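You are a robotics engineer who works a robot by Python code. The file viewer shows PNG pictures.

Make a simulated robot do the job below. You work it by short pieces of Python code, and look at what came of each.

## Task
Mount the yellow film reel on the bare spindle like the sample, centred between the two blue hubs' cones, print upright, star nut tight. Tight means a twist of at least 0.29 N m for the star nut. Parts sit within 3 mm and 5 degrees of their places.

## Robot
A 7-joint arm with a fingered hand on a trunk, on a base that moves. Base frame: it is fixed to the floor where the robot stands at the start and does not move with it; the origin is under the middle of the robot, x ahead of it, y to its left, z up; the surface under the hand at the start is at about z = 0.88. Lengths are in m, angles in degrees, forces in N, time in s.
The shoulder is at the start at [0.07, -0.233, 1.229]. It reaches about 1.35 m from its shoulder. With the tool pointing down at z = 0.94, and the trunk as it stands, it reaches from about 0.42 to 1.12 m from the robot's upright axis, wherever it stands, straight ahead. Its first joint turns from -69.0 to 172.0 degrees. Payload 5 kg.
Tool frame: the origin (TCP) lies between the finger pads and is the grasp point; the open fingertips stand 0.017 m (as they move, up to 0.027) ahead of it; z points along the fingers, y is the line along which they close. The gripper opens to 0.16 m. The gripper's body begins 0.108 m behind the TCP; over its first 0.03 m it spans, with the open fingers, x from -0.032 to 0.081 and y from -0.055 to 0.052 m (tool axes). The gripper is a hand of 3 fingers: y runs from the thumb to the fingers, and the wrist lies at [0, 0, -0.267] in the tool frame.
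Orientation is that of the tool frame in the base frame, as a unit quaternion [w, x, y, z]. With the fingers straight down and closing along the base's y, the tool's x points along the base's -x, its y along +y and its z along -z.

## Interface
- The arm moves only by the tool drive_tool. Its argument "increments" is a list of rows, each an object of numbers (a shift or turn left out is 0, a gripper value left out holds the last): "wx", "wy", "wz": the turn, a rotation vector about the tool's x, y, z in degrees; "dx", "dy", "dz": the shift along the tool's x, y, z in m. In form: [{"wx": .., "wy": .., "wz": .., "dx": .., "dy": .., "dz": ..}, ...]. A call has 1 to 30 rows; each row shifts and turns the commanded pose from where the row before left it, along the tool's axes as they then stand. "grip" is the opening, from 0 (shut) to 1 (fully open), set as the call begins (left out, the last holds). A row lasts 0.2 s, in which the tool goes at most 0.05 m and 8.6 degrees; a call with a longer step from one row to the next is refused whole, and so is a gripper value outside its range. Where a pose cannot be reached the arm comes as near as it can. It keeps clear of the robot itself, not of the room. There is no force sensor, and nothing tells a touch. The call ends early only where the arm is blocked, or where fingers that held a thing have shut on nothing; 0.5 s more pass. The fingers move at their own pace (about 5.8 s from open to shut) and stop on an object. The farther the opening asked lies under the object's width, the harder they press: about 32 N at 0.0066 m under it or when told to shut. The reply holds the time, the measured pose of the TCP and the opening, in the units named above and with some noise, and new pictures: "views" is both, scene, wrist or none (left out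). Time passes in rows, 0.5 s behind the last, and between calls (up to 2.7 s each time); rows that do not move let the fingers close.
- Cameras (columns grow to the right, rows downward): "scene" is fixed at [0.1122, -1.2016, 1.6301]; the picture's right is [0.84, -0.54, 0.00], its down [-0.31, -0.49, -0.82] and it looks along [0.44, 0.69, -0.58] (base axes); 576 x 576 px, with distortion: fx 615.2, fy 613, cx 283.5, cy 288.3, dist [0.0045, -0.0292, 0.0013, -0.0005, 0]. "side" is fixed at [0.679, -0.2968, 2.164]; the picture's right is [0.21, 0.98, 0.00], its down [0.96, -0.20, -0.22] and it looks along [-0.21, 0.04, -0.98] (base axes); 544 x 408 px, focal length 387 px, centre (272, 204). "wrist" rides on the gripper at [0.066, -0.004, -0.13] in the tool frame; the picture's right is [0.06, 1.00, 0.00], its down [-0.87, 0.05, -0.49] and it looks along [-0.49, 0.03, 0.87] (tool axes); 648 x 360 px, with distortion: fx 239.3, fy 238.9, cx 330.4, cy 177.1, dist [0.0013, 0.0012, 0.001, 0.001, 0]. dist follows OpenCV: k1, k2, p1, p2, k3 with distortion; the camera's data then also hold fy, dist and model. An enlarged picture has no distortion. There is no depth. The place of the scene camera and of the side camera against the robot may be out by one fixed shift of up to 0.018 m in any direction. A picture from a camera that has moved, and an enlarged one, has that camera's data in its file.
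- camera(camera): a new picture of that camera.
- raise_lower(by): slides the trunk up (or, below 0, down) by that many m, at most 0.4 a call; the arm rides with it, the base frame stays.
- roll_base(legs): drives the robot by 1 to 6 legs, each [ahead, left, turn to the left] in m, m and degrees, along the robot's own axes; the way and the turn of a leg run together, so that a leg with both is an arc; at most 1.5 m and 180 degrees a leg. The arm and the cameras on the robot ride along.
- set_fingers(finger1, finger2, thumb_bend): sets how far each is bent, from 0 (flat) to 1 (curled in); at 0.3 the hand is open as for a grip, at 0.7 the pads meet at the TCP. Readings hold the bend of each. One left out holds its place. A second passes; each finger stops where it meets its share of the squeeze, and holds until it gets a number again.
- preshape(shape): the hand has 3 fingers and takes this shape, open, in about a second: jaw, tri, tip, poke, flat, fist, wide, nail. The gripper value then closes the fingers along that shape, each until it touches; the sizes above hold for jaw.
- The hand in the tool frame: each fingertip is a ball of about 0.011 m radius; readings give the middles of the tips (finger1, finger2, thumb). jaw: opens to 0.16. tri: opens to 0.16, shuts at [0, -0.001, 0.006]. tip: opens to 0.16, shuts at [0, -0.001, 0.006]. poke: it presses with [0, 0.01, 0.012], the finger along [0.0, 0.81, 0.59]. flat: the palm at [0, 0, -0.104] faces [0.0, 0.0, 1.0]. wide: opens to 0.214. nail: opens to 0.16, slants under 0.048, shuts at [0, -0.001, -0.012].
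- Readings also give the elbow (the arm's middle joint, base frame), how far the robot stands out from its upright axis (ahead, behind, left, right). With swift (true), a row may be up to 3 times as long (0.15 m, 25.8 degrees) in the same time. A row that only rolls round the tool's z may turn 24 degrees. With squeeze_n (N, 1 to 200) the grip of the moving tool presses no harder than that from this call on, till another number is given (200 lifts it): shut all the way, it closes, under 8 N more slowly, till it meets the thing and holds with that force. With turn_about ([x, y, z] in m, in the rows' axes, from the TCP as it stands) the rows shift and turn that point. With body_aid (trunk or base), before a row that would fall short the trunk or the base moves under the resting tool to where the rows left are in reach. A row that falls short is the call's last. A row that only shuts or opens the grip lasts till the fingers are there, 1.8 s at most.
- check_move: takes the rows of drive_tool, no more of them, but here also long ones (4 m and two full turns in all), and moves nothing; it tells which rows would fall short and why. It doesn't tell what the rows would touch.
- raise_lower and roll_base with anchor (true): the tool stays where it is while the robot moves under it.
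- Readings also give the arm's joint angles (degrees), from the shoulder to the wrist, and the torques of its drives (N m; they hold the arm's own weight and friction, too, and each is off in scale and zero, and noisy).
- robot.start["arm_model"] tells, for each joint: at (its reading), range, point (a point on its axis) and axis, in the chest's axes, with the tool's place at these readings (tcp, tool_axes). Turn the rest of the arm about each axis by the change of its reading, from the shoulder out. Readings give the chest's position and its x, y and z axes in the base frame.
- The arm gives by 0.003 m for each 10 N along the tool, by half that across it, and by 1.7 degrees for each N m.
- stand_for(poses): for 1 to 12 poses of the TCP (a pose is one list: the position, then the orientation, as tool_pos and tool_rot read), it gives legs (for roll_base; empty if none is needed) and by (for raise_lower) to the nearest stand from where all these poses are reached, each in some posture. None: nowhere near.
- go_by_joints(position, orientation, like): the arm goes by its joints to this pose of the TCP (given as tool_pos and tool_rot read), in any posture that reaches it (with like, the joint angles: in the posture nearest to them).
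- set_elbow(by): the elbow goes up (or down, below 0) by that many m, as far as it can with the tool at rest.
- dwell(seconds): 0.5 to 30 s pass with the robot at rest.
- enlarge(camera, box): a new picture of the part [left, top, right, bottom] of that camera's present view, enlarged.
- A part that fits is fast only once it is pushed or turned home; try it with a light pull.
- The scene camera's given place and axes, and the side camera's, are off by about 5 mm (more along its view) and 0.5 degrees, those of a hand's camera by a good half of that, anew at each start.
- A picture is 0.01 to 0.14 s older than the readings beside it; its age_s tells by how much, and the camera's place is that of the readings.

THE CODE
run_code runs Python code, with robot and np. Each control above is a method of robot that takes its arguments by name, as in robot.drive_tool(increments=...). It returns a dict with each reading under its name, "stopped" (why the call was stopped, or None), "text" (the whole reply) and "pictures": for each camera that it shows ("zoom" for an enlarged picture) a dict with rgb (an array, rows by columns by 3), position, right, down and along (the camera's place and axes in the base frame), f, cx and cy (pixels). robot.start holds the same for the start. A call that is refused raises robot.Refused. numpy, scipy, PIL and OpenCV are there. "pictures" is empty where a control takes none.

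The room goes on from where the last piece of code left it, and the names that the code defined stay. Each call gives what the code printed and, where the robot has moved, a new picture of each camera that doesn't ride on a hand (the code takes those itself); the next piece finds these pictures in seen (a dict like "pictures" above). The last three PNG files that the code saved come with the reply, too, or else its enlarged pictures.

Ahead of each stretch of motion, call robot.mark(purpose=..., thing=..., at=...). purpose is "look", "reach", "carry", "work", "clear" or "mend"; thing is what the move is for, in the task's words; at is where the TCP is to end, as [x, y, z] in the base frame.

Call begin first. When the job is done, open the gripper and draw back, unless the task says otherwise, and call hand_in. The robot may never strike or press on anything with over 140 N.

Request:
begin()

```text
The code runs in /workdir/runs/start0.
time_s: 0.0
tool_pos: [0.5857, 0.0477, 1.2741]
tool_rot: [0.0, 0.0, 1.0, 0.001]
gripper_width: 0.1597
shape: jaw
bend: [0.3, 0.3, 0.3]
fingertips: [[0.0158, 0.0899, 0.007], [-0.0156, 0.0906, 0.0071], [-0.0001, -0.0925, 0.0051]]
joint angles: [136.2, 17.8, -97.0, 107.7, -83.7, 43.9, 89.5]
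joint torques: [34.69, 2.39, 14.19, -14.55, -0.25, 0.13, -0.3]
elbow: [0.452, -0.3709, 1.6213]
trunk travel left (down, up): [-0.619, 0.321]
robot x, y, heading: [0.0015, -0.0022, 0.0]
stands out: [0.639, 0.28, 0.28, 0.447]
chest position: [0.0054, -0.0031, 1.2288]
chest axes: [[1.0, 0.0, -0.0039], [0.0, 1.0, 0.0023], [0.0039, -0.0023, 1.0]]
at 0 s; pictures: scene, side
```

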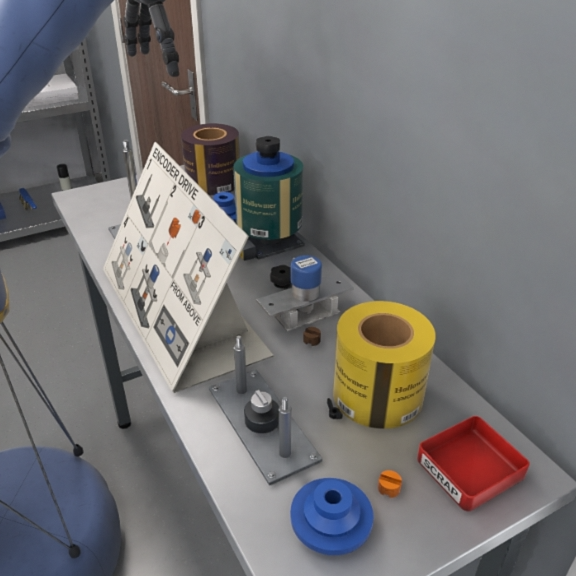

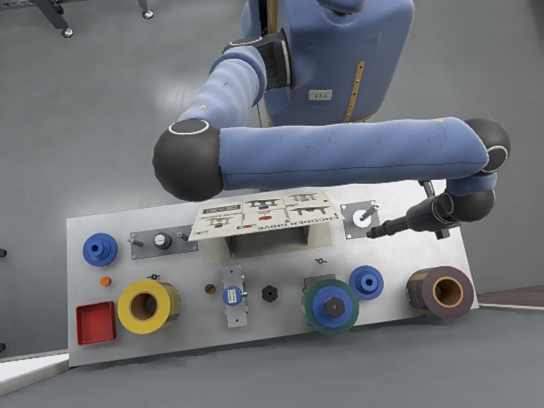

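```python
import numpy as np, json
from PIL import Image
print(robot.start.keys())
print(robot.start['text'])
print(robot.start['arm_model'])
for k,v in robot.start['pictures'].items():
    print(k,{a:b for a,b in v.items() if a!='rgb'})
def zoom(cam,box,name):
    r=robot.enlarge(camera=cam,box=box)
    p=r['pictures']['zoom']
    Image.fromarray(p['rgb']).save(name)
    return p
p=zoom('side',[272,170,492,350],'a.png')
print({a:b for a,b in p.items() if a!='rgb'},p['rgb'].shape)
p=zoom('side',[60,190,300,370],'b.png')
p=zoom('scene',[90,100,330,340],'c.png')
```

```text
dict_keys(['stopped', 'text', 'time_s', 'tool_pos', 'tool_rot', 'gripper_width', 'shape', 'bend', 'fingertips', 'joint angles', 'joint torques', 'elbow', 'trunk travel left (down, up)', 'robot x, y, heading', 'stands out', 'chest position', 'chest axes', 'pictures', 'arm_model'])
time_s: 0.0
tool_pos: [0.5857, 0.0477, 1.2741]
tool_rot: [0.0, 0.0, 1.0, 0.001]
gripper_width: 0.1597
shape: jaw
bend: [0.3, 0.3, 0.3]
fingertips: [[0.0158, 0.0899, 0.007], [-0.0156, 0.0906, 0.0071], [-0.0001, -0.0925, 0.0051]]
joint angles: [136.2, 17.8, -97.0, 107.7, -83.7, 43.9, 89.5]
joint torques: [34.69, 2.39, 14.19, -14.55, -0.25, 0.13, -0.3]
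elbow: [0.452, -0.3709, 1.6213]
trunk travel left (down, up): [-0.619, 0.321]
robot x, y, heading: [0.0015, -0.0022, 0.0]
stands out: [0.639, 0.28, 0.28, 0.447]
chest position: [0.0054, -0.0031, 1.2288]
chest axes: [[1.0, 0.0, -0.0039], [0.0, 1.0, 0.0023], [0.0039, -0.0023, 1.0]]
{'at': [136.19, 17.83, -97.04, 107.7, -83.66, 43.87, 89.54], 'range': [[-66.0, 170.0], [-23.0, 147.0], [-147.0, 147.0], [2.0, 144.0], [-84.0, 84.0], [-115.0, 115.0], [-172.0, 172.0]], 'point': [[0.0653, -0.1425, 0.0011], [0.0653, -0.2304, 0.0013], [0.1758, -0.2817, 0.1176], [0.4451, -0.3659, 0.3939], [0.508, 0.0552, 0.3852], [0.5738, 0.0544, 0.3177], [0.5742, 0.0542, 0.2627]], 'axis': [[0.0, -1.0, 0.0023], [0.7243, -0.0016, -0.6895], [0.6564, -0.3047, 0.6902], [-0.6929, 0.1183, 0.7112], [0.716, -0.003, 0.6981], [0.0076, 1.0, -0.0036], [0.0069, -0.0037, -1.0]], 'slides': [False, False, False, False, False, False, False], 'tcp': [0.5757, 0.0535, 0.051], 'tool_axes': [[-1.0, -0.0004, -0.0069], [-0.0003, 1.0, -0.0037], [0.0069, -0.0037, -1.0]]}
scene {'position': array([ 0.1122, -1.2016,  1.6301]), 'right': array([ 0.8425, -0.5386,  0.    ]), 'down': array([-0.3112, -0.4868, -0.8162]), 'along': array([ 0.4396,  0.6877, -0.5777]), 'f': 615.2, 'cx': 283.5, 'cy': 288.3, 'fy': 613.0, 'dist': array([ 0.0045, -0.0292,  0.0013, -0.0005,  0.    ]), 'model': 'radial', 'age_s': 0.043}
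wrist {'position': array([0.5193, 0.0424, 1.4041]), 'right': array([-6.160e-02,  9.981e-01, -3.000e-04]), 'down': array([0.8697, 0.0538, 0.4906]), 'along': array([ 0.4897,  0.03  , -0.8714]), 'f': 239.3, 'cx': 330.4, 'cy': 177.1, 'fy': 238.9, 'dist': array([0.0013, 0.0012, 0.001 , 0.001 , 0.    ]), 'model': 'radial', 'age_s': 0.033}
side {'position': array([ 0.679 , -0.2968,  2.164 ]), 'right': array([0.2065, 0.9784, 0.    ]), 'down': array([ 0.9551, -0.2016, -0.2172]), 'along': array([-0.2125,  0.0448, -0.9761]), 'f': 386.9, 'cx': 272.0, 'cy': 204.0, 'age_s': 0.103}
{'position': array([ 0.679 , -0.2968,  2.164 ]), 'right': array([0.2065, 0.9784, 0.    ]), 'down': array([ 0.9551, -0.2016, -0.2172]), 'along': array([-0.2125,  0.0448, -0.9761]), 'f': 877.1, 'cx': 22.7, 'cy': 77.1, 'age_s': 0.103} (408, 544, 3)
at 0 s; pictures: a.png, b.png, c.png
```

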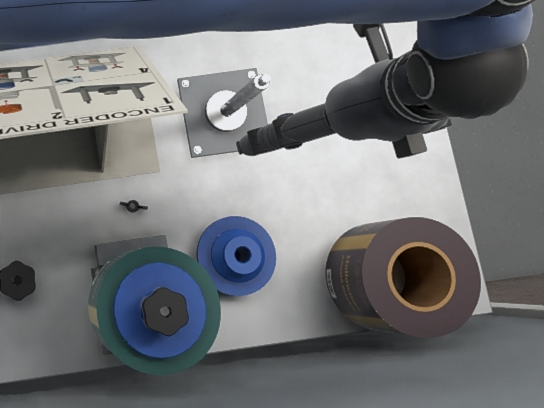

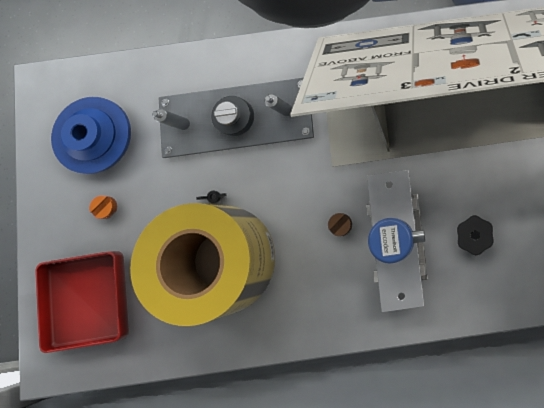

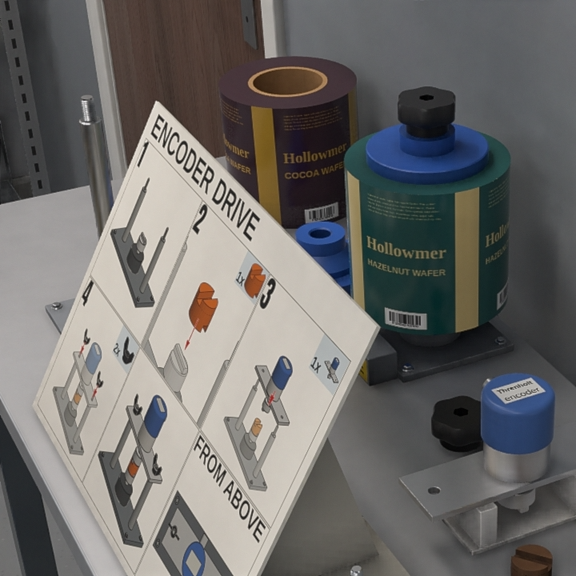

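```python
p=zoom('scene',[270,280,470,480],'a.png')
p=zoom('scene',[270,456,390,576],'b.png')
r=robot.camera(camera='wrist'); Image.fromarray(r['pictures']['wrist']['rgb']).resize((1296,720),Image.LANCZOS).save('c.png')
W0=r['pictures']['wrist']
```

```text
at 0 s; pictures: a.png, b.png, c.png
```

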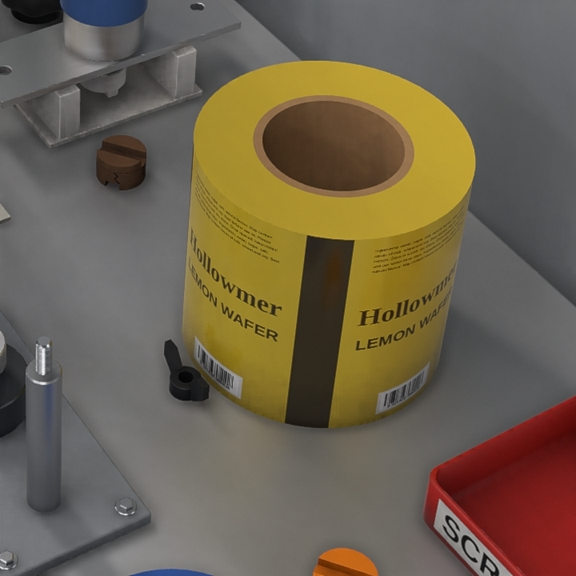

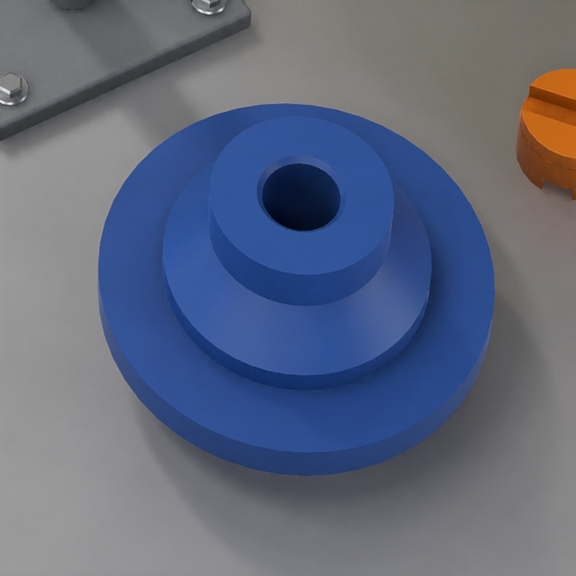

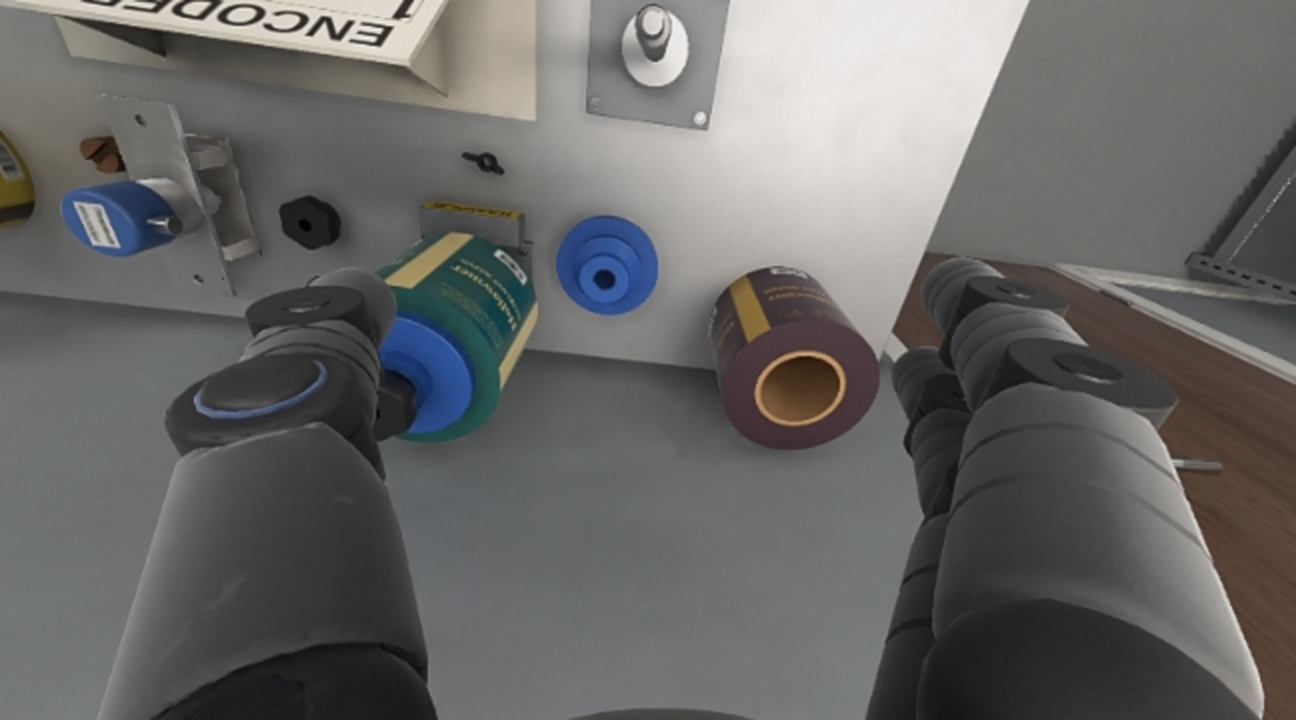

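```python
p=zoom('scene',[205,125,345,265],'a.png')
p=zoom('wrist',[260,95,350,170],'b.png')
p=zoom('scene',[85,130,205,250],'c.png')
```

```text
at 0 s; pictures: a.png, b.png, c.png
```

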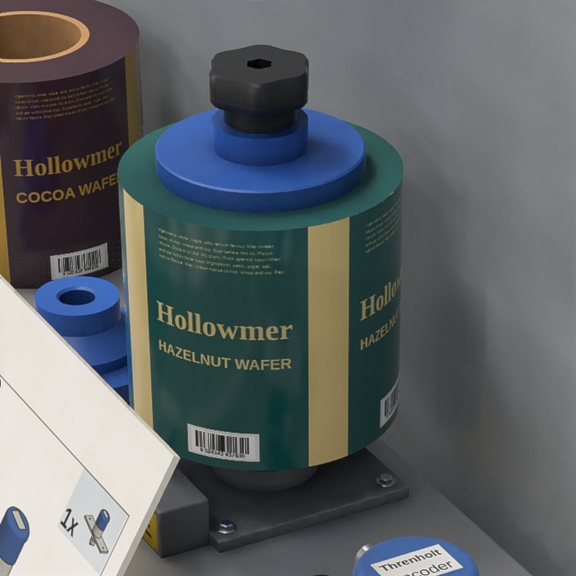

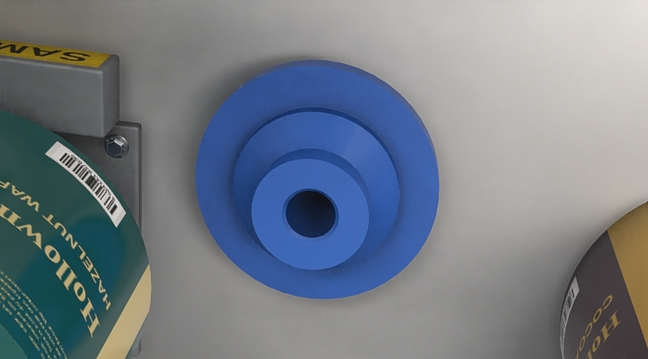

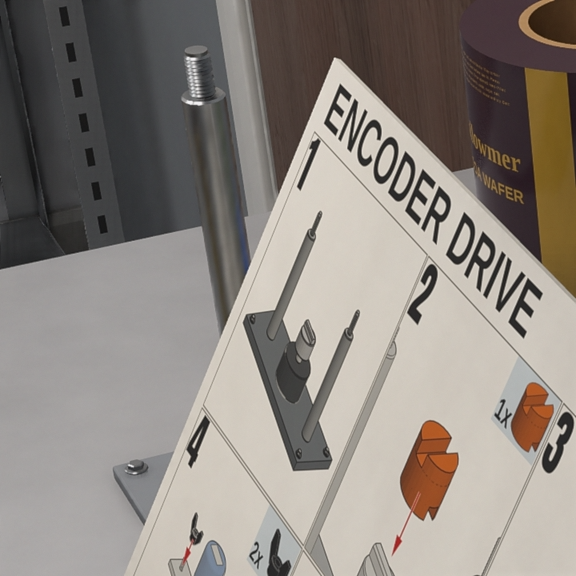

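```python
import cv2
from scipy.spatial.transform import Rotation as Rot
from scipy.optimize import least_squares
def Kd(p):
    fy=p.get('fy',p['f'])
    K=np.array([[p['f'],0,p['cx']],[0,fy,p['cy']],[0,0,1.]])
    d=np.array(p['dist'],float) if p.get('dist') is not None else np.zeros(5)
    return K,d
def Rcam(p):
    R=np.array([p['right'],p['down'],p['along']],float)
    u,s,vt=np.linalg.svd(R); return u@vt
def proj(p,X):
    X=np.atleast_2d(np.array(X,float))
    K,d=Kd(p)
    Xc=(X-np.array(p['position']))@Rcam(p).T
    uv,_=cv2.projectPoints(Xc,np.zeros(3),np.zeros(3),K,d)
    return uv.reshape(-1,2)
def ray(p,u,v):
    K,d=Kd(p)
    n=cv2.undistortPoints(np.array([[[u,v]]],float),K,d).ravel()
    r=np.array([n[0],n[1],1.])@Rcam(p)
    return np.array(p['position'],float),r/np.linalg.norm(r)
def onz(p,u,v,z):
    o,r=ray(p,u,v); return o+r*(z-o[2])/r[2]
def tri(*obs):
    A=np.zeros((3,3));b=np.zeros(3);rs=[]
    for p,u,v in obs:
        o,r=ray(p,u,v);M=np.eye(3)-np.outer(r,r);A+=M;b+=M@o;rs.append((o,M))
    X=np.linalg.solve(A,b)
    return X,[float(np.linalg.norm(M@(X-o))) for o,M in rs]
Z={}
Z['sd_spin']=zoom('side',[325,185,405,245],'a.png')
Z['sd_hubB']=zoom('side',[296,255,396,340],'b.png')
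Z['sd_hubA']=zoom('side',[62,220,142,280],'c.png')
for k in Z: print(k,{a:b for a,b in Z[k].items() if a in('f','cx','cy','fy')})
```

```text
sd_spin {'f': 2631.2, 'cx': -360.4, 'cy': 129.2}
sd_hubB {'f': 1857.3, 'cx': -83.2, 'cy': -244.8}
sd_hubA {'f': 2631.2, 'cx': 1428.0, 'cy': -108.8}
at 0 s; pictures: a.png, b.png, c.png
```

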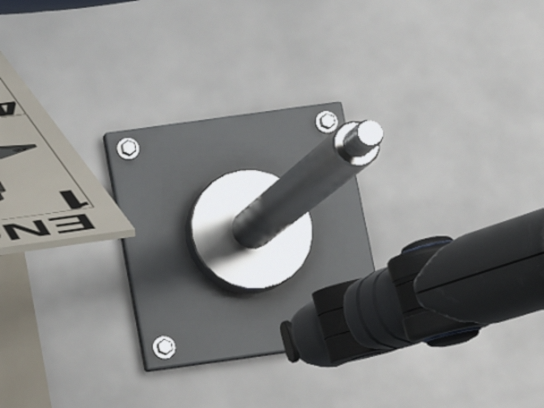

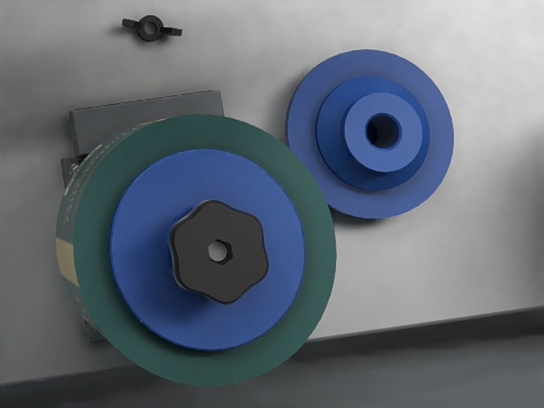

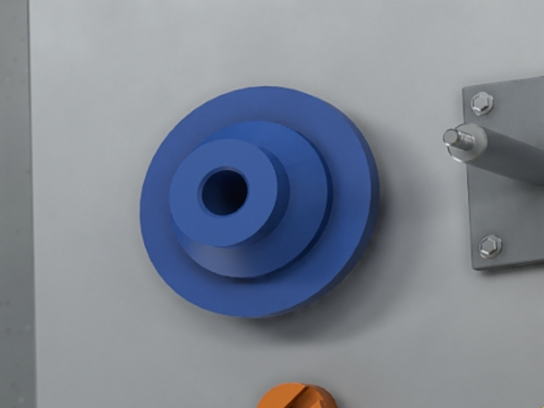

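```python
Z['sc_hubA']=zoom('scene',[270,456,390,576],'x.png')
Z['sc_spin']=zoom('scene',[85,130,205,250],'x.png')
Z['sc_samp']=zoom('scene',[205,125,345,265],'x.png')
Z['sc_reel']=zoom('scene',[270,280,470,480],'x.png')
Z['w_hubB']=zoom('wrist',[260,95,350,170],'x.png')
print('hubA top',tri((Z['sc_hubA'],301.5,194),(Z['sd_hubA'],223,192)))
print('hubB top',tri((Z['sc_samp'],76,296),(Z['sd_hubB'],383.5,131)), tri((Z['w_hubB'],310.5,213),(Z['sd_hubB'],383.5,131)),tri((Z['w_hubB'],310.5,213),(Z['sc_samp'],76,296)))
print('spin top',tri((Z['sc_spin'],196,50),(Z['sd_spin'],370,132)), tri((W0,326,8.5),(Z['sd_spin'],370,132)),tri((W0,326,8.5),(Z['sc_spin'],196,50)))
print('sample nut top',tri((Z['sc_samp'],259,64),(Z['sd_hubB'],220,251)))
Z['w_spin']=zoom('wrist',[265,0,390,70],'a.png')
Z['sd_reel']=zoom('side',[105,268,205,343],'b.png')
Z['sd_nut']=zoom('side',[230,268,298,319],'c.png')
```

```text
hubA top (array([ 0.43652388, -0.81640349,  0.94239178]), [0.0011689395025892715, 0.0011689395025892319])
hubB top (array([0.71415156, 0.00181271, 0.95355747]), [0.004111163337930378, 0.0041111633379306844]) (array([7.11373989e-01, 2.72688535e-04, 9.19135332e-01]), [0.010646740121719117, 0.01064674012171926]) (array([ 0.69748607, -0.00537865,  0.95715083]), [0.008372172313500691, 0.008372172313500926])
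spin top (array([0.51071384, 0.04148313, 1.12656607]), [0.004837271642961908, 0.004837271642961832]) (array([0.50291334, 0.03818932, 1.12497588]), [0.012049076874650835, 0.012049076874650668]) (array([0.49739567, 0.0344359 , 1.13276785]), [0.005957085698867014, 0.005957085698867061])
sample nut top (array([ 0.75204045, -0.14571833,  1.13812316]), [0.002946241359534676, 0.002946241359534788])
at 0 s; pictures: a.png, b.png, c.png
```

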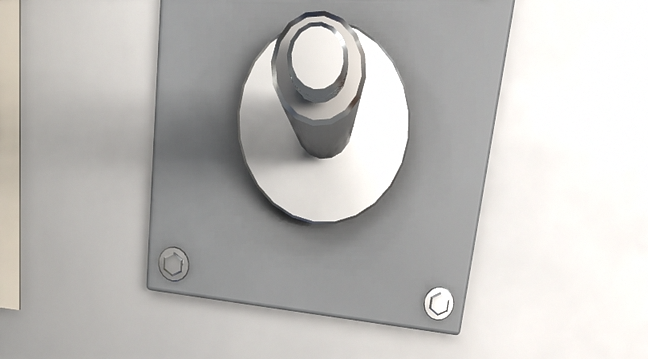

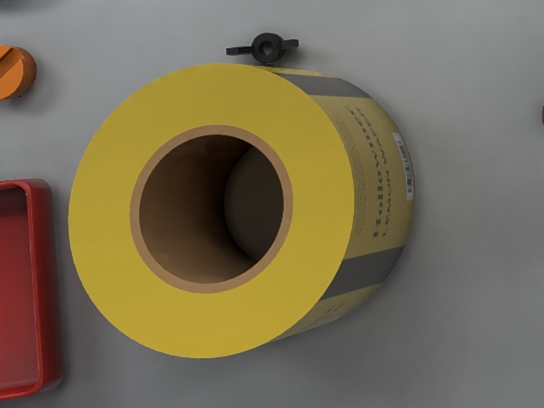

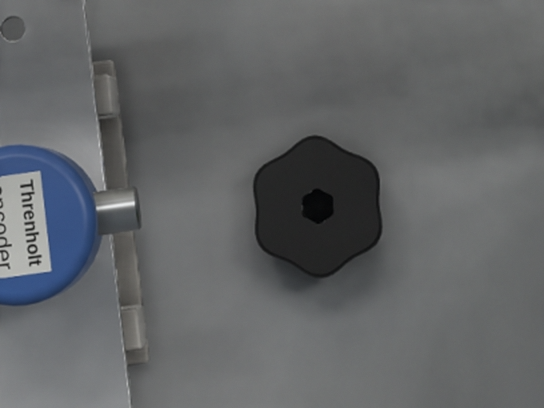

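```python
Z['sc_enc']=zoom('scene',[245,245,355,355],'a.png')
Z['sd_enc']=zoom('side',[195,260,290,332],'b.png')
Z['w_enc']=zoom('wrist',[20,40,220,152],'c.png')
```

```text
at 0 s; pictures: a.png, b.png, c.png
```

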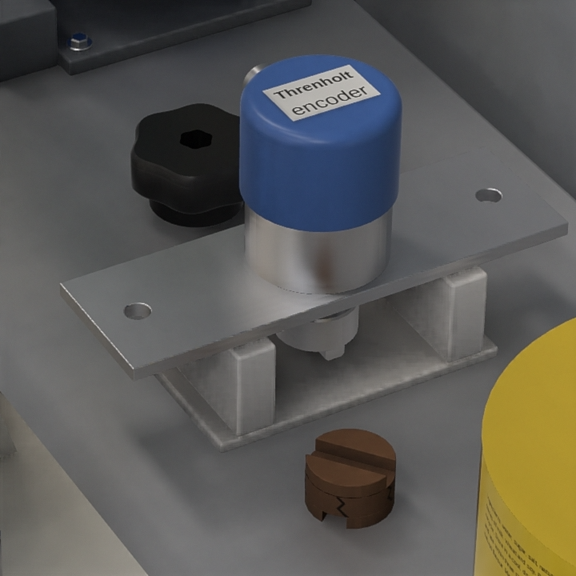

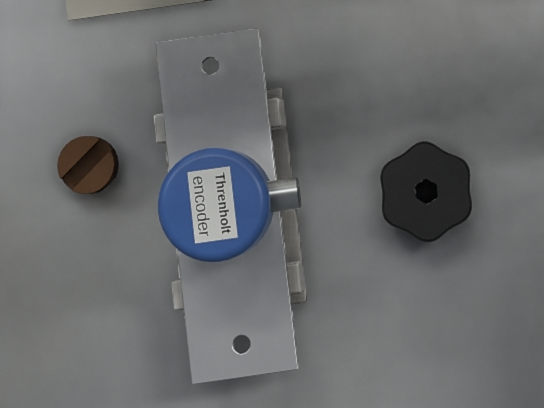

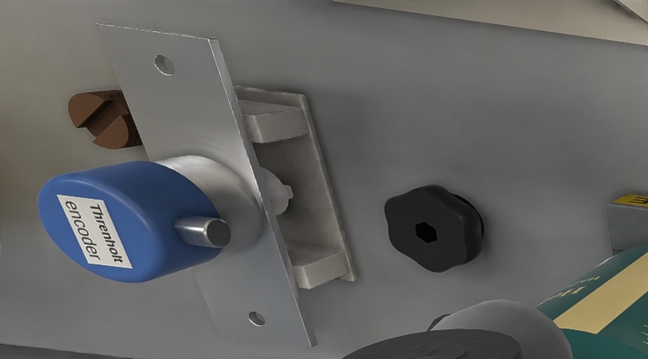

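```python
Z['sc_base']=zoom('scene',[170,325,340,495],'a.png')
Z['sd_base']=zoom('side',[120,210,210,278],'b.png')
Z['sc_brown']=zoom('scene',[145,110,255,220],'c.png')
```

```text
at 0 s; pictures: a.png, b.png, c.png
```

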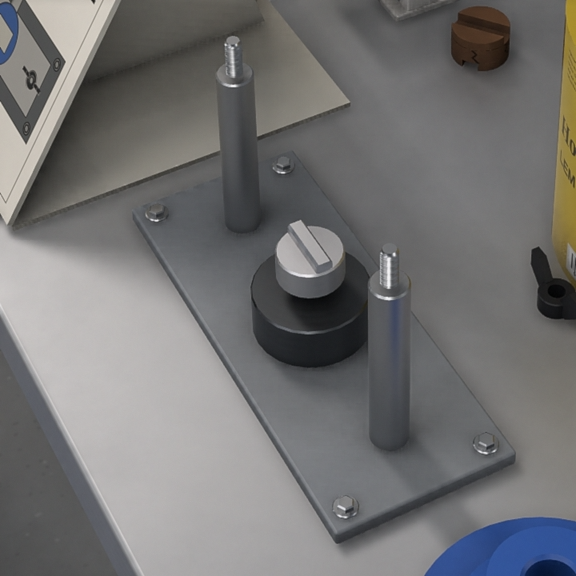

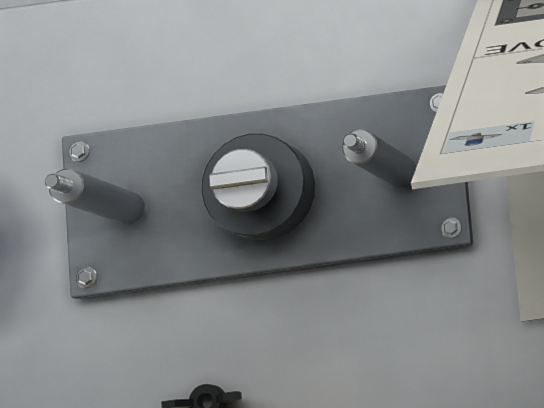

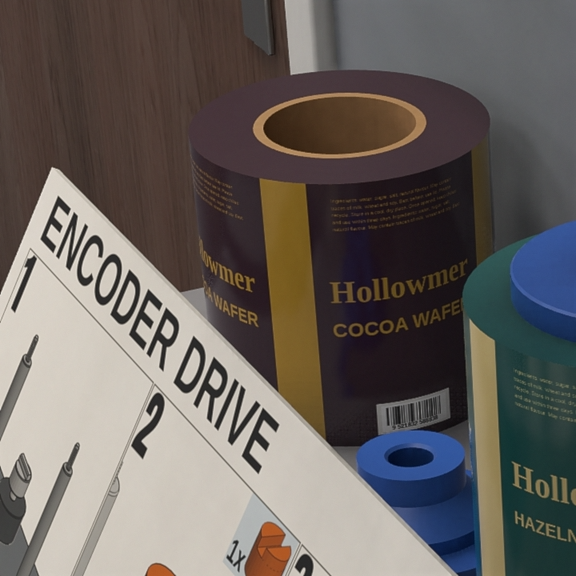

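```python
Z['sd_brown']=zoom('side',[395,255,495,330],'a.png')
Z['w_brown']=zoom('wrist',[320,125,510,232],'b.png')
Z['sd_card']=zoom('side',[180,170,360,305],'c.png')
```

```text
at 0 s; pictures: a.png, b.png, c.png
```

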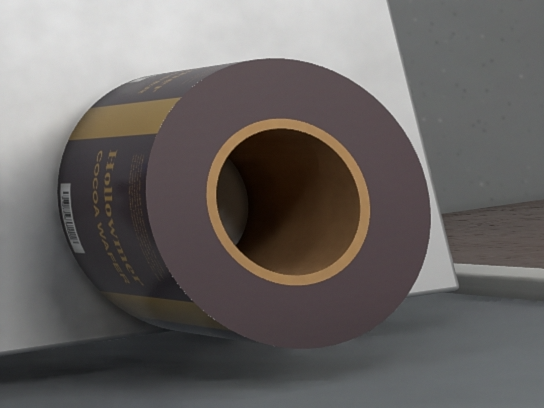

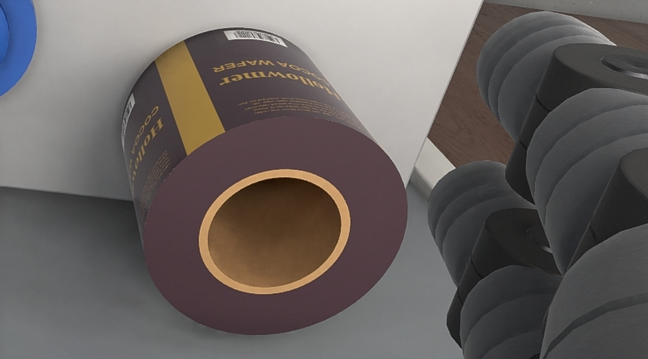

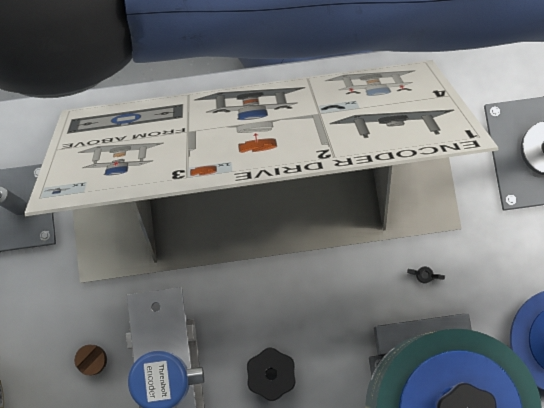

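```python
Z['w_card']=zoom('wrist',[170,0,330,90],'a.png')
Z['sc_hand']=zoom('scene',[105,0,201,96],'b.png')
Z['sc_card']=zoom('scene',[210,200,306,296],'c.png')
```

```text
at 0 s; pictures: a.png, b.png, c.png
```

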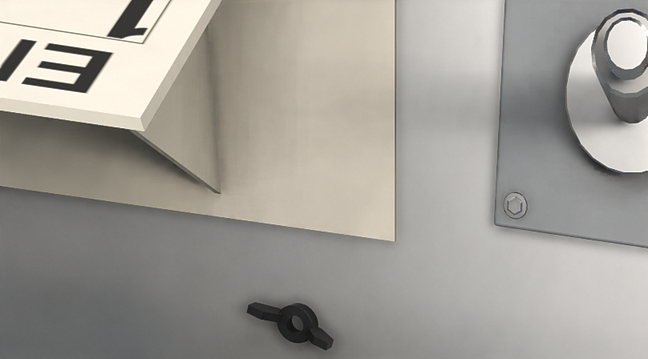

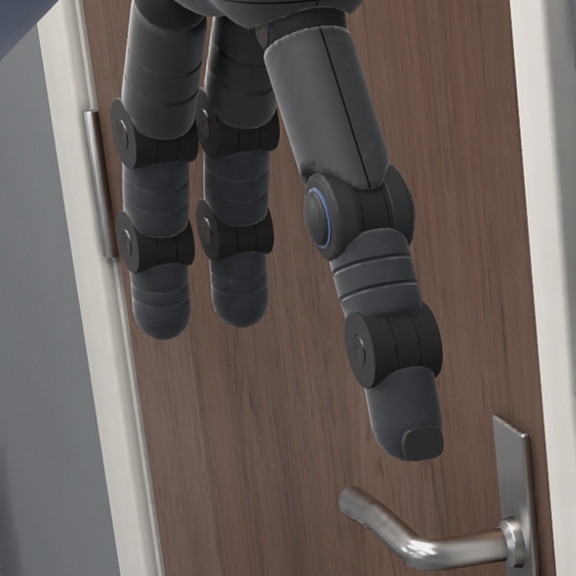

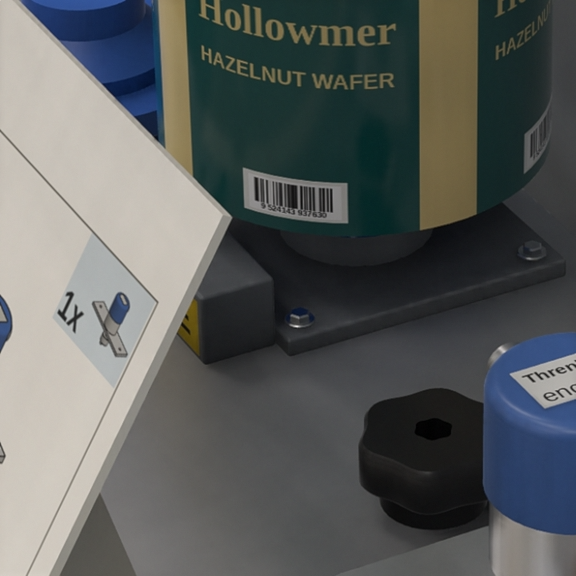

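```python
def q2R(q): return Rot.from_quat([q[1],q[2],q[3],q[0]]).as_matrix()
def R2q(R):
    q=Rot.from_matrix(R).as_quat(); return [float(q[3]),float(q[0]),float(q[1]),float(q[2])]
def kind(k): return 'sc' if k.startswith('sc') else 'sd' if k.startswith('sd') else 'w'
CAL={'sc':np.zeros(6),'sd':np.zeros(6),'w':np.zeros(6)}
def corr(p,kd,c=None):
    c=CAL[kd] if c is None else c
    R=Rcam(p); q=dict(p)
    R2=Rot.from_rotvec(c[3:]).as_matrix()@R
    q['right'],q['down'],q['along']=R2
    q['position']=np.array(p['position'])+(c[:3]@R if kd=='w' else c[:3])
    return q
def C(k): return corr(Z[k],kind(k))
OBS={
'hubA':[('sc_hubA',301.5,194),('sd_hubA',223,192)],
'hubB':[('sc_brown',410,455),('sd_hubB',383.5,131),('w_hubB',310.5,213)],
'spin':[('sc_spin',196,50),('sd_spin',370,132),('w_spin',317.5,57)],
'snut':[('sc_samp',259,64),('sd_hubB',220.5,251)],
'nut':[('sc_enc',196.5,140),('sd_enc',426.5,191),('w_enc',426,233)],
'h1':[('sc_enc',137.5,311),('sd_enc',210,65),('w_enc',163.5,65)],
'h2':[('sc_enc',489,195),('sd_enc',241.5,344),('w_enc',256.5,318.5)],
'pc1':[('sc_enc',61,284),('sd_enc',259,29),('w_enc',209,39)],
'pc2':[('sc_enc',133,369),('sd_enc',156,42),('w_enc',96,24)],
'lab':[('sc_enc',321,92),('sd_enc',213,205),('w_enc',96,232)],
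'post1':[('sc_base',233,40),('sd_base',351,140)],
'post2':[('sc_base',390,248),('sd_base',52,181)],
'b1':[('sc_base',345,503),('sd_base',78,151)],
'b2':[('sc_base',485,439),('sd_base',85.5,277)],
'b3':[('sc_base',283,161),('sd_base',450,228)],
'cb1':[('sc_base',350,102),('sd_base',521,320)],
'cb2':[('w_card',395,240),('sd_card',461,229)],
'ct1':[('w_card',141,118),('sd_spin',134,232),('sc_brown',52,168)],
'ct2':[('sc_card',223,211),('sd_base',412,183)],
'brown':[('sc_brown',339.5,124),('sd_brown',288.5,201.5),('w_brown',275,233)],
'sb1':[('w_spin',173,264),('sd_spin',164,347)],
'wing':[('w_card',296,324),('sd_hubB',151,27)],
'sb2':[('sc_spin',135,464),('sd_spin',327,120)],
}
S0=robot.start
R0=q2R(S0['tool_rot']);P0=np.array(S0['tool_pos'])
tips0=P0+np.array(S0['fingertips'])@R0.T
print(tips0, proj(Z['sc_hand'],tips0), proj(Z['sd_spin'],tips0))
FIX=[('sc_hand',161,311,tips0[0]),('sc_hand',240,299,tips0[1]),('sc_hand',404,426,tips0[2])]
def zscale(k): return Z[k]['f']/{'sc':615.2,'sd':386.9,'w':239.3}[kind(k)]
EQZ=[('hubA','hubB'),('b1','b2'),('b2','b3'),('post1','post2'),('cb1','cb2'),('ct1','ct2'),('h1','h2'),('sb1','sb2')]
def bundle(tablez=(0.881,0.005),verbose=True):
    names=list(OBS)
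    X0=np.array([tri(*[(C(k),u,v) for k,u,v in OBS[n]])[0] for n in names])
    def res(x):
        c={'sc':x[0:6],'sd':x[6:12],'w':x[12:18]};X=x[18:].reshape(-1,3);r=[]
        cache={}
        def cc(k):
            if k not in cache: cache[k]=corr(Z[k],kind(k),c[kind(k)])
            return cache[k]
        for n,Xi in zip(names,X):
            for k,u,v in OBS[n]:
                s=1.2 if kind(k)!='w' else max(1.2,0.4*zscale(k))
                r+=list((proj(cc(k),Xi)[0]-[u,v])/s)
        for k,u,v,Xi in FIX: r+=list((proj(cc(k),Xi)[0]-[u,v])/5)
        for kd in('sc','sd'): r+=list(c[kd][:3]/0.012)+list(c[kd][3:]/np.radians(0.5))
        r+=list(c['w'][:3]/0.002)+list(c['w'][3:]/np.radians(0.25))
        for a,b in EQZ: r.append((X[names.index(a),2]-X[names.index(b),2])/0.0007)
        r.append((X[names.index('cb2'),2]-tablez[0])/tablez[1])
        return np.array(r)
    s=least_squares(res,np.r_[CAL['sc'],CAL['sd'],CAL['w'],X0.ravel()],loss='soft_l1',x_scale=0.01)
    x=s.x
    CAL['sc'],CAL['sd'],CAL['w']=x[0:6].copy(),x[6:12].copy(),x[12:18].copy()
    X=x[18:].reshape(-1,3)
    cov=np.linalg.inv(s.jac.T@s.jac);sd=np.sqrt(np.diag(cov))[18:].reshape(-1,3)
    if verbose:
        for kd in CAL: print(kd,np.round(CAL[kd][:3]*1000,1),np.round(np.degrees(CAL[kd][3:]),2))
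        for n,Xi,e in zip(names,X,sd): print(n,np.round(Xi,4),np.round(e*1000,1),[np.round(proj(C(k),Xi)[0]-[u,v],1).tolist() for k,u,v in OBS[n]])
        for k,u,v,Xi in FIX: print(np.round(proj(C(k),Xi)[0]-[u,v],1))
    return dict(zip(names,X))
np.set_printoptions(suppress=True,precision=4,linewidth=160)
PT=bundle()
```

```text
[[ 0.5699      0.13761382  1.26727981]
 [ 0.6013      0.13831402  1.26718121]
 [ 0.5858     -0.04478962  1.26881501]] [[142.97227009 356.6731955 ]
 [223.48942948 344.01955289]
 [388.51984124 470.91903982]] [[793.41156762 137.75115628]
 [822.39527117 224.04416064]
 [300.66873985 287.97638861]]
sc [-7.3 -3.  -3.6] [ 0.43  0.11 -0.09]
sd [-12.   -5.3   1.9] [-0.26  0.07  0.26]
w [-0.5  1.4  1.5] [ 0.23 -0.48 -0.09]
hubA [ 0.4215 -0.8248  0.9398] [4.1 5.6 2.7] [[-0.0, -0.0], [-0.0, 0.0]]
hubB [ 0.6993 -0.0008  0.9398] [2.1 2.5 2.6] [[-0.2, 0.1], [-0.3, -0.1], [0.2, 0.7]]
spin [0.4951 0.0383 1.1156] [1.5 2.1 1.7] [[-0.4, -0.1], [-0.0, 0.9], [0.1, -0.4]]
snut [ 0.7385 -0.1491  1.1253] [2.1 2.5 1.8] [[-0.2, -0.0], [-0.1, 0.2]]
nut [ 0.671  -0.3107  0.9083] [2.6 3.1 2.8] [[0.0, -0.3], [-0.5, 0.3], [0.5, -0.6]]
h1 [ 0.5796 -0.4148  0.9267] [2.7 3.5 2.7] [[-0.1, 0.1], [-0.0, 0.3], [0.1, -0.2]]
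h2 [ 0.7297 -0.4247  0.9266] [3.  3.6 2.8] [[0.0, -0.0], [0.0, -0.2], [-0.1, 0.3]]
pc1 [ 0.5652 -0.3848  0.9259] [2.6 3.3 2.7] [[-0.3, -0.1], [-0.8, -0.2], [0.3, 0.5]]
pc2 [ 0.561  -0.4421  0.9262] [2.8 3.6 2.7] [[0.2, -0.1], [0.1, 0.3], [0.1, -0.7]]
lab [ 0.6548 -0.4196  0.997 ] [2.7 3.5 2.4] [[0.4, -0.0], [0.0, -0.8], [0.1, 0.2]]
post1 [ 0.4405 -0.5458  1.0038] [3.1 4.1 2.3] [[-0.6, -0.0], [-0.2, 0.6]]
post2 [ 0.4305 -0.696   1.0038] [3.6 4.9 2.3] [[-0.2, 0.0], [-0.1, 0.2]]
b1 [ 0.3934 -0.7184  0.89  ] [3.8 5.1 3. ] [[0.2, -0.1], [-0.1, -0.3]]
b2 [ 0.4632 -0.7229  0.8901] [3.8 5.1 3. ] [[0.4, -0.1], [0.1, -0.5]]
b3 [ 0.477  -0.5232  0.8903] [3.1 4.  3. ] [[0.6, 0.3], [0.4, -0.5]]
cb1 [ 0.5339 -0.4949  0.8815] [3.  3.9 2.9] [[-0.5, 0.1], [-0.1, 0.5]]
cb2 [ 0.5608 -0.0747  0.8815] [2.1 2.4 3. ] [[-0.3, 0.2], [0.3, -0.3]]
ct1 [ 0.5192 -0.0726  1.1446] [1.5 2.1 1.5] [[-0.1, 0.3], [0.0, -1.7], [0.7, -0.3]]
ct2 [ 0.4923 -0.4925  1.145 ] [2.7 3.7 1.6] [[-0.2, 0.3], [0.2, 0.4]]
brown [0.7697 0.1959 1.0192] [2.3 3.  2.4] [[0.3, 0.2], [0.1, -0.6], [-0.1, 0.4]]
sb1 [ 0.5415 -0.015   0.8905] [2.  2.4 3.1] [[-1.0, -0.0], [0.4, -0.1]]
wing [ 0.6016 -0.1254  0.8883] [2.2 2.5 3.7] [[-0.2, -0.5], [0.3, 0.4]]
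sb2 [0.4478 0.092  0.8906] [2.  2.6 3. ] [[-0.3, 0.1], [0.0, 0.3]]
[-0.7  1.3]
[0.6 0.6]
[ 3.5 -1.2]
at 0 s; pictures: none, as the robot has not moved
```

```python
def circ(c,r,z,n=120):
    t=np.linspace(0,2*np.pi,n); return np.c_[c[0]+r*np.cos(t),c[1]+r*np.sin(t),np.full(n,z)]
def fitc(obs,c=None,r0=0.03,z0=0.93,c0=None,z=None):
    # obs: list of (pic,[(u,v)..])
    def un(x):
        cc=c if c is not None else x[2:4]
        return cc,x[0],(x[1] if z is None else z)
    def res(x):
        cc,r,zz=un(x);o=[]
        for p,pts in obs:
            for u,v in pts: o.append(np.linalg.norm(onz(p,u,v,zz)[:2]-np.array(cc[:2]))-r)
        return np.array(o)*1000
    x0=[r0,z0]+([] if c is not None else list(c0[:2]))
    s=least_squares(res,x0);cc,r,zz=un(s.x)
    return np.round(cc[:2],4),round(r,4),round(zz,4),np.round(s.fun,2)
def over(p,curves,name,scale=2,pts=None):
    im=cv2.resize(p['rgb'],None,fx=scale,fy=scale,interpolation=cv2.INTER_CUBIC).copy()
    for X in curves:
        uv=(proj(p,X)+0.5)*scale-0.5
        for a in uv:
            if np.all(np.abs(a)<1e4): cv2.circle(im,(int(round(a[0])),int(round(a[1]))),1,(255,0,0),-1)
    Image.fromarray(im).save(name)
A=C('sc_hubA');As=C('sd_hubA');cA=PT['hubA']
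print('nose top',fitc([(A,[(210,195),(393,197),(302,274),(300,117)]),(As,[(169,192),(277,192),(223,138),(223,246)])],cA))
print('chamfer',fitc([(A,[(257,194),(346,194),(301,155),(301,232)])],cA))
print('bore',fitc([(A,[(262,197),(340,197),(301,163),(301,230)])],cA))
print('nose bottom',fitc([(A,[(300,305),(212,230),(390,232)])],cA))
print('cone base',fitc([(A,[(163,255),(431,262),(297,375)])],cA))
print('cyl base',fitc([(A,[(297,388),(165,275),(430,280)])],cA))
print('flange top',fitc([(A,[(98,272),(494,280),(297,452),(290,103)]),(As,[(139,205),(256,86),(255,318)])],cA))
print('flange bot',fitc([(A,[(297,475),(100,305),(491,315)])],cA))
Y=C('sc_reel');Ys=C('sd_reel')
print('reel',fitc([(Y,[(193,135),(476,163),(330,61),(335,238)]),(Ys,[(68,218),(354,205),(215,63),(205,358)])],c0=[0.63,-0.7],z0=1.02))
print('core in',fitc([(Y,[(262,141),(405,150),(333,100),(335,191)]),(Ys,[(139,211),(284,207),(213,134),(210,283)])],c0=[0.63,-0.7],z0=1.02))
Sm=C('sc_samp');Ss=C('sd_hubB');cS=PT['snut']
print('s reel top',fitc([(Sm,[(119,176),(404,176),(262,228)]),(Ss,[(74,250),(337,250),(205,114),(207,387)])],c0=cS,z0=1.07))
print('s flange top',fitc([(Sm,[(154,152),(366,152),(260,194)]),(Ss,[(111,250),(305,250),(207,149),(207,350)])],c0=cS,z0=1.08))
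print('s neck top',fitc([(Sm,[(213,121),(307,121),(260,141)])],cS,z0=1.09))
print('s reel bot',fitc([(Sm,[(265,471),(398,410),(132,408),(330,462)])],cS,z0=0.93))
sp=PT['spin']
print('collar',fitc([(C('sd_spin'),[(192,229),(312,229),(252,169),(252,289)]),(C('w_spin'),[(240,122),(408,120),(320,222)])],c0=sp,z0=0.9))
print('shoulder',fitc([(C('sc_spin'),[(181,96),(226,95),(203,104)]),(C('w_spin'),[(273,66),(366,66),(319,12),(319,124)])],sp,z0=1.1))
```

```text
nose top (array([ 0.4215, -0.8248]), np.float64(0.025), np.float64(0.94), array([-0.16, -0.26, -0.23, -0.16,  0.07,  0.22,  0.36,  0.16]))
chamfer (array([ 0.4215, -0.8248]), np.float64(0.0121), np.float64(0.9402), array([-0.02, -0.09,  0.06,  0.05]))
bore (array([ 0.4215, -0.8248]), np.float64(0.0106), np.float64(0.9389), array([ 0.1 , -0.11,  0.02, -0.01]))
nose bottom (array([ 0.4215, -0.8248]), np.float64(0.0244), np.float64(0.9258), array([ 0.1 , -0.44,  0.35]))
cone base (array([ 0.4215, -0.8248]), np.float64(0.037), np.float64(0.9129), array([ 0.15, -0.12, -0.03]))
cyl base (array([ 0.4215, -0.8248]), np.float64(0.0368), np.float64(0.9067), array([ 0.04, -0.22,  0.17]))
flange top (array([ 0.4215, -0.8248]), np.float64(0.0552), np.float64(0.906), array([-0.09, -0.47, -0.3 ,  0.07, -0.12, -0.09,  1.01]))
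flange bot (array([ 0.4215, -0.8248]), np.float64(0.0547), np.float64(0.8949), array([ 0.01, -0.05,  0.04]))
reel (array([ 0.6319, -0.6703]), np.float64(0.0751), np.float64(1.0188), array([ 0.38, -0.03, -0.41, -0.41,  0.19, -0.  , -0.03,  0.31]))
core in (array([ 0.6319, -0.6702]), np.float64(0.0382), np.float64(1.0188), array([ 0.  , -0.2 ,  0.31,  0.33, -0.01, -0.1 , -0.26, -0.08]))
s reel top (array([ 0.7392, -0.149 ]), np.float64(0.0753), np.float64(1.0694), array([ 0.04,  0.46, -0.09, -0.33, -0.19,  0.24, -0.13]))
s flange top (array([ 0.7387, -0.1487]), np.float64(0.0552), np.float64(1.0786), array([ 0.44,  0.3 , -0.03, -0.23, -0.26, -0.18, -0.03]))
s neck top (array([ 0.7385, -0.1491]), np.float64(0.0245), np.float64(1.0939), array([-0.07,  0.07, -0.  ]))
s reel bot (array([ 0.7385, -0.1491]), np.float64(0.0744), np.float64(0.9271), array([-0.11,  0.3 , -0.29,  0.09]))
collar (array([0.4948, 0.0389]), np.float64(0.0295), np.float64(0.9006), array([-0.13, -0.14,  0.47,  0.33, -0.31, -0.34,  0.11]))
shoulder (array([0.4951, 0.0383]), np.float64(0.0098), np.float64(1.0938), array([ 0.01,  0.54, -0.13, -0.33,  0.15, -0.28,  0.04]))
at 0 s; pictures: none, as the robot has not moved
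```

```python
AM=robot.start['arm_model']
AT=np.array(AM['at']);RG=np.array(AM['range']);JP=np.array(AM['point']);JA=np.array(AM['axis']);JA/=np.linalg.norm(JA,axis=1)[:,None]
TC=np.array(AM['tcp']);TA=np.array(AM['tool_axes']).T
def rod(a,t):
    K=np.array([[0,-a[2],a[1]],[a[2],0,-a[0]],[-a[1],a[0],0]]);return np.eye(3)+np.sin(t)*K+(1-np.cos(t))*K@K
def fk(q,chest):
    R=chest[1].copy();t=chest[0].copy();pts=[];axs=[]
    for i in range(7):
        pts.append(R@JP[i]+t);axs.append(R@JA[i])
        Ri=rod(JA[i],np.radians(q[i]-AT[i]));t=t+R@(JP[i]-Ri@JP[i]);R=R@Ri
    return R@TC+t,R@TA,np.array(pts),np.array(axs)
def chest_of(s): return (np.array(s['chest position'],float),np.array(s['chest axes'],float).T)
def Rz(d): return Rot.from_euler('z',d,degrees=True).as_matrix()
def Ry(d): return Rot.from_euler('y',d,degrees=True).as_matrix()
def Rx(d): return Rot.from_euler('x',d,degrees=True).as_matrix()
def ik(P,R,chest,q0,it=80):
    q=np.array(q0,float)
    for k in range(it):
        p,Rr,pts,axs=fk(q,chest)
        e=np.r_[P-p,0.3*Rot.from_matrix(R@Rr.T).as_rotvec()]
        if np.linalg.norm(e)<2e-4: break
        J=np.r_[np.cross(axs,p-pts).T,0.3*axs.T]
        for _ in range(2):
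            dq=J.T@np.linalg.solve(J@J.T+1e-4*np.eye(6),e)
            bad=((q<=RG[:,0]+1e-6)&(dq<0))|((q>=RG[:,1]-1e-6)&(dq>0))
            if not bad.any(): break
            J[:,bad]=0
        dq*=min(1,0.35/max(np.abs(dq).max(),1e-9))
        q=np.clip(q+np.degrees(dq),RG[:,0],RG[:,1])
    return q,np.linalg.norm(e)
def Rdown(az,tilt=0):
    # camera side (tool x) points to azimuth az; the hand leans (wrist) toward tool +x by tilt (negative: toward -x, camera on top)
    R=Rz(az-180)@np.diag([-1.,1,-1]); return R@Ry(-tilt)
CH0=chest_of(S0)
print(fk(S0['joint angles'],CH0)[0],P0)
print(Rdown(120,30))
rng=np.random.default_rng(0)
def sols(P,R,chest,n=30):
    out=[]
    for i in range(n):
        q,e=ik(np.array(P),R,chest,rng.uniform(RG[:,0],RG[:,1]))
        if e<1e-3: out.append((np.minimum(q-RG[:,0],RG[:,1]-q).min(),q,fk(q,chest)[2][3]))
    out.sort(key=lambda a:-a[0]); return out
for az in (90,120,150,180,-90,-120):
    for nm,P in (('hubB',[0.6993,-0.0008,0.9]),('top',[0.495,0.038,1.16]),('seat',[0.495,0.038,0.92])):
        s=sols(P,Rdown(az,30),CH0,14)
        print(az,nm,len(s),[(round(a[0]),np.round(a[1]).tolist(),np.round(a[2],2).tolist()) for a in s[:1]])
```

```text
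[0.5809 0.0505 1.2779] [0.5857 0.0477 1.2741]
[[-0.433  0.866  0.25 ]
 [ 0.75   0.5   -0.433]
 [-0.5    0.    -0.866]]
90 hubB 0 []
90 top 0 []
90 seat 1 [(4, [138.0, -19.0, -132.0, 121.0, -47.0, 35.0, -150.0], [0.44, -0.02, 1.6])]
120 hubB 3 [(0, [114.0, 1.0, -120.0, 107.0, -84.0, 5.0, 159.0], [0.59, -0.21, 1.44])]
120 top 1 [(0, [152.0, -3.0, -111.0, 125.0, -70.0, 39.0, 172.0], [0.35, -0.17, 1.72])]
120 seat 0 []
150 hubB 2 [(1, [111.0, 8.0, -116.0, 117.0, -83.0, -12.0, 137.0], [0.6, -0.28, 1.42])]
150 top 0 []
150 seat 2 [(3, [127.0, -10.0, -117.0, 137.0, -72.0, -1.0, 169.0], [0.52, -0.1, 1.54])]
180 hubB 2 [(18, [122.0, 11.0, -129.0, 125.0, -56.0, -20.0, 107.0], [0.56, -0.31, 1.5])]
180 top 3 [(3, [135.0, 14.0, -90.0, 141.0, -81.0, 12.0, 128.0], [0.46, -0.34, 1.62])]
180 seat 0 []
-90 hubB 5 [(8, [74.0, 38.0, -70.0, 111.0, -76.0, 2.0, -20.0], [0.52, -0.56, 1.12])]
-90 top 2 [(8, [120.0, 41.0, -89.0, 136.0, -55.0, 24.0, 20.0], [0.46, -0.58, 1.45])]
-90 seat 5 [(5, [106.0, 38.0, -110.0, 139.0, -44.0, -3.0, 8.0], [0.52, -0.55, 1.35])]
-120 hubB 6 [(5, [125.0, 25.0, -142.0, 123.0, -18.0, -4.0, 28.0], [0.51, -0.45, 1.51])]
-120 top 4 [(2, [-37.0, 145.0, 69.0, 142.0, -42.0, 11.0, 56.0], [0.37, -0.52, 1.61])]
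-120 seat 0 []
at 0 s; pictures: none, as the robot has not moved
```

```python
Z['sd_hand']=zoom('side',[360,160,504,268],'a.png')
Z['w_th']=zoom('wrist',[0,110,290,270],'b.png')
Z['w_fi']=zoom('wrist',[358,110,648,270],'c.png')
```

```text
at 0 s; pictures: a.png, b.png, c.png
```

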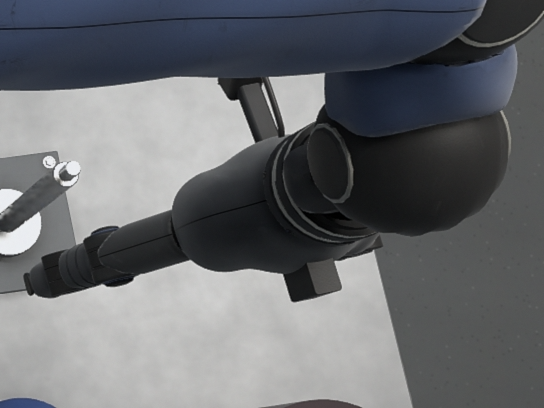

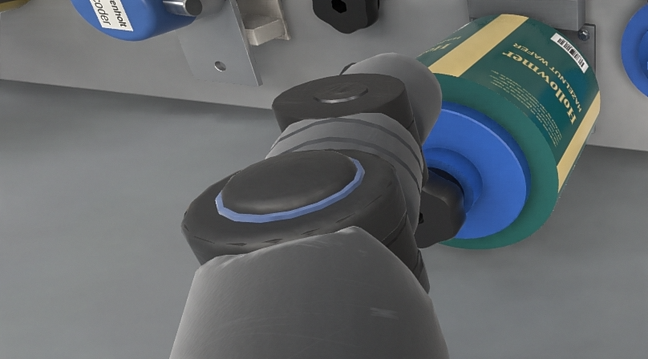

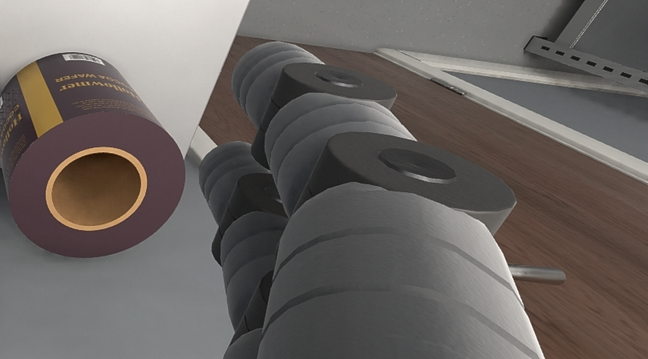

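```python
def tool0(X): return (X-P0)@R0
for nm,a,b in (('thumb J2',('sc_hand',316,218),('w_th',287,183)),('thumb J3',('sc_hand',360,350),('w_th',340,95)),('f1 J2',('sc_hand',122,134),('w_fi',418,164)),('f1 J3',('sc_hand',126,243),('w_fi',339,79))):
    X,e=tri((C(a[0]),a[1],a[2]),(C(b[0]),b[1],b[2]));print(nm,tool0(X),e)
SC0=corr(S0['pictures']['scene'],'sc');SD0=corr(S0['pictures']['side'],'sd')
for nm,u,v in (('tab fr',66,218),('tab br',69,367),('tab bl',479,308)): print(nm,onz(SD0,u,v,0.88))
print('tab fl',onz(SC0,52,193,0.88),'front edge',onz(SC0,247,575,0.88))
print('card bottom',onz(SC0,174,391,0.88),onz(SC0,103,270,0.88))
print('label block',tri((C('sc_card'),200,300),(C('sd_hubB'),70,111)))
print('block l',onz(C('sd_hubB'),220,91,0.905))
print('orange',tri((SC0,391,478),(SD0,105,282)))
print('tray',tri((SC0,419,444),(SD0,114,301)),tri((SC0,471,496),(SD0,76,306)))
print('wing2',onz(SC0,335,412,0.89))
p=zoom('side',[180,0,460,210],'a.png')
p=zoom('scene',[0,276,300,576],'b.png')
```

```text
thumb J2 [ 0.015  -0.072  -0.0586] [0.0006876782586120849, 0.0006876782586122906]
thumb J3 [ 0.0118 -0.0889 -0.0203] [0.00048286008498648724, 0.00048286008498655154]
f1 J2 [ 0.0268  0.0713 -0.0588] [0.0002139557078613877, 0.00021395570786147744]
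f1 J3 [ 0.0259  0.0858 -0.0194] [0.0003780064472057341, 0.0003780064472055721]
tab fr [ 0.2877 -0.9352  0.88  ]
tab br [ 0.7626 -0.9668  0.88  ]
tab bl [0.8506 0.3387 0.88  ]
tab fl [0.379  0.3715 0.88  ] front edge [ 0.2896 -0.8266  0.88  ]
card bottom [ 0.3466 -0.4796  0.88  ] [ 0.3693 -0.0591  0.88  ]
label block (array([ 0.6448, -0.1934,  0.9084]), [0.0007741438647467046, 0.0007741438647467478])
block l [ 0.6528 -0.0924  0.905 ]
orange (array([ 0.5281, -0.8216,  0.8982]), [7.922269772258202e-05, 7.922269772262612e-05])
tray (array([ 0.596 , -0.7995,  0.905 ]), [0.0032074292823891133, 0.0032074292823891636]) (array([ 0.5865, -0.9112,  0.9178]), [0.001464991703046221, 0.001464991703046068])
wing2 [ 0.5408 -0.6717  0.89  ]
at 0 s; pictures: a.png, b.png
```

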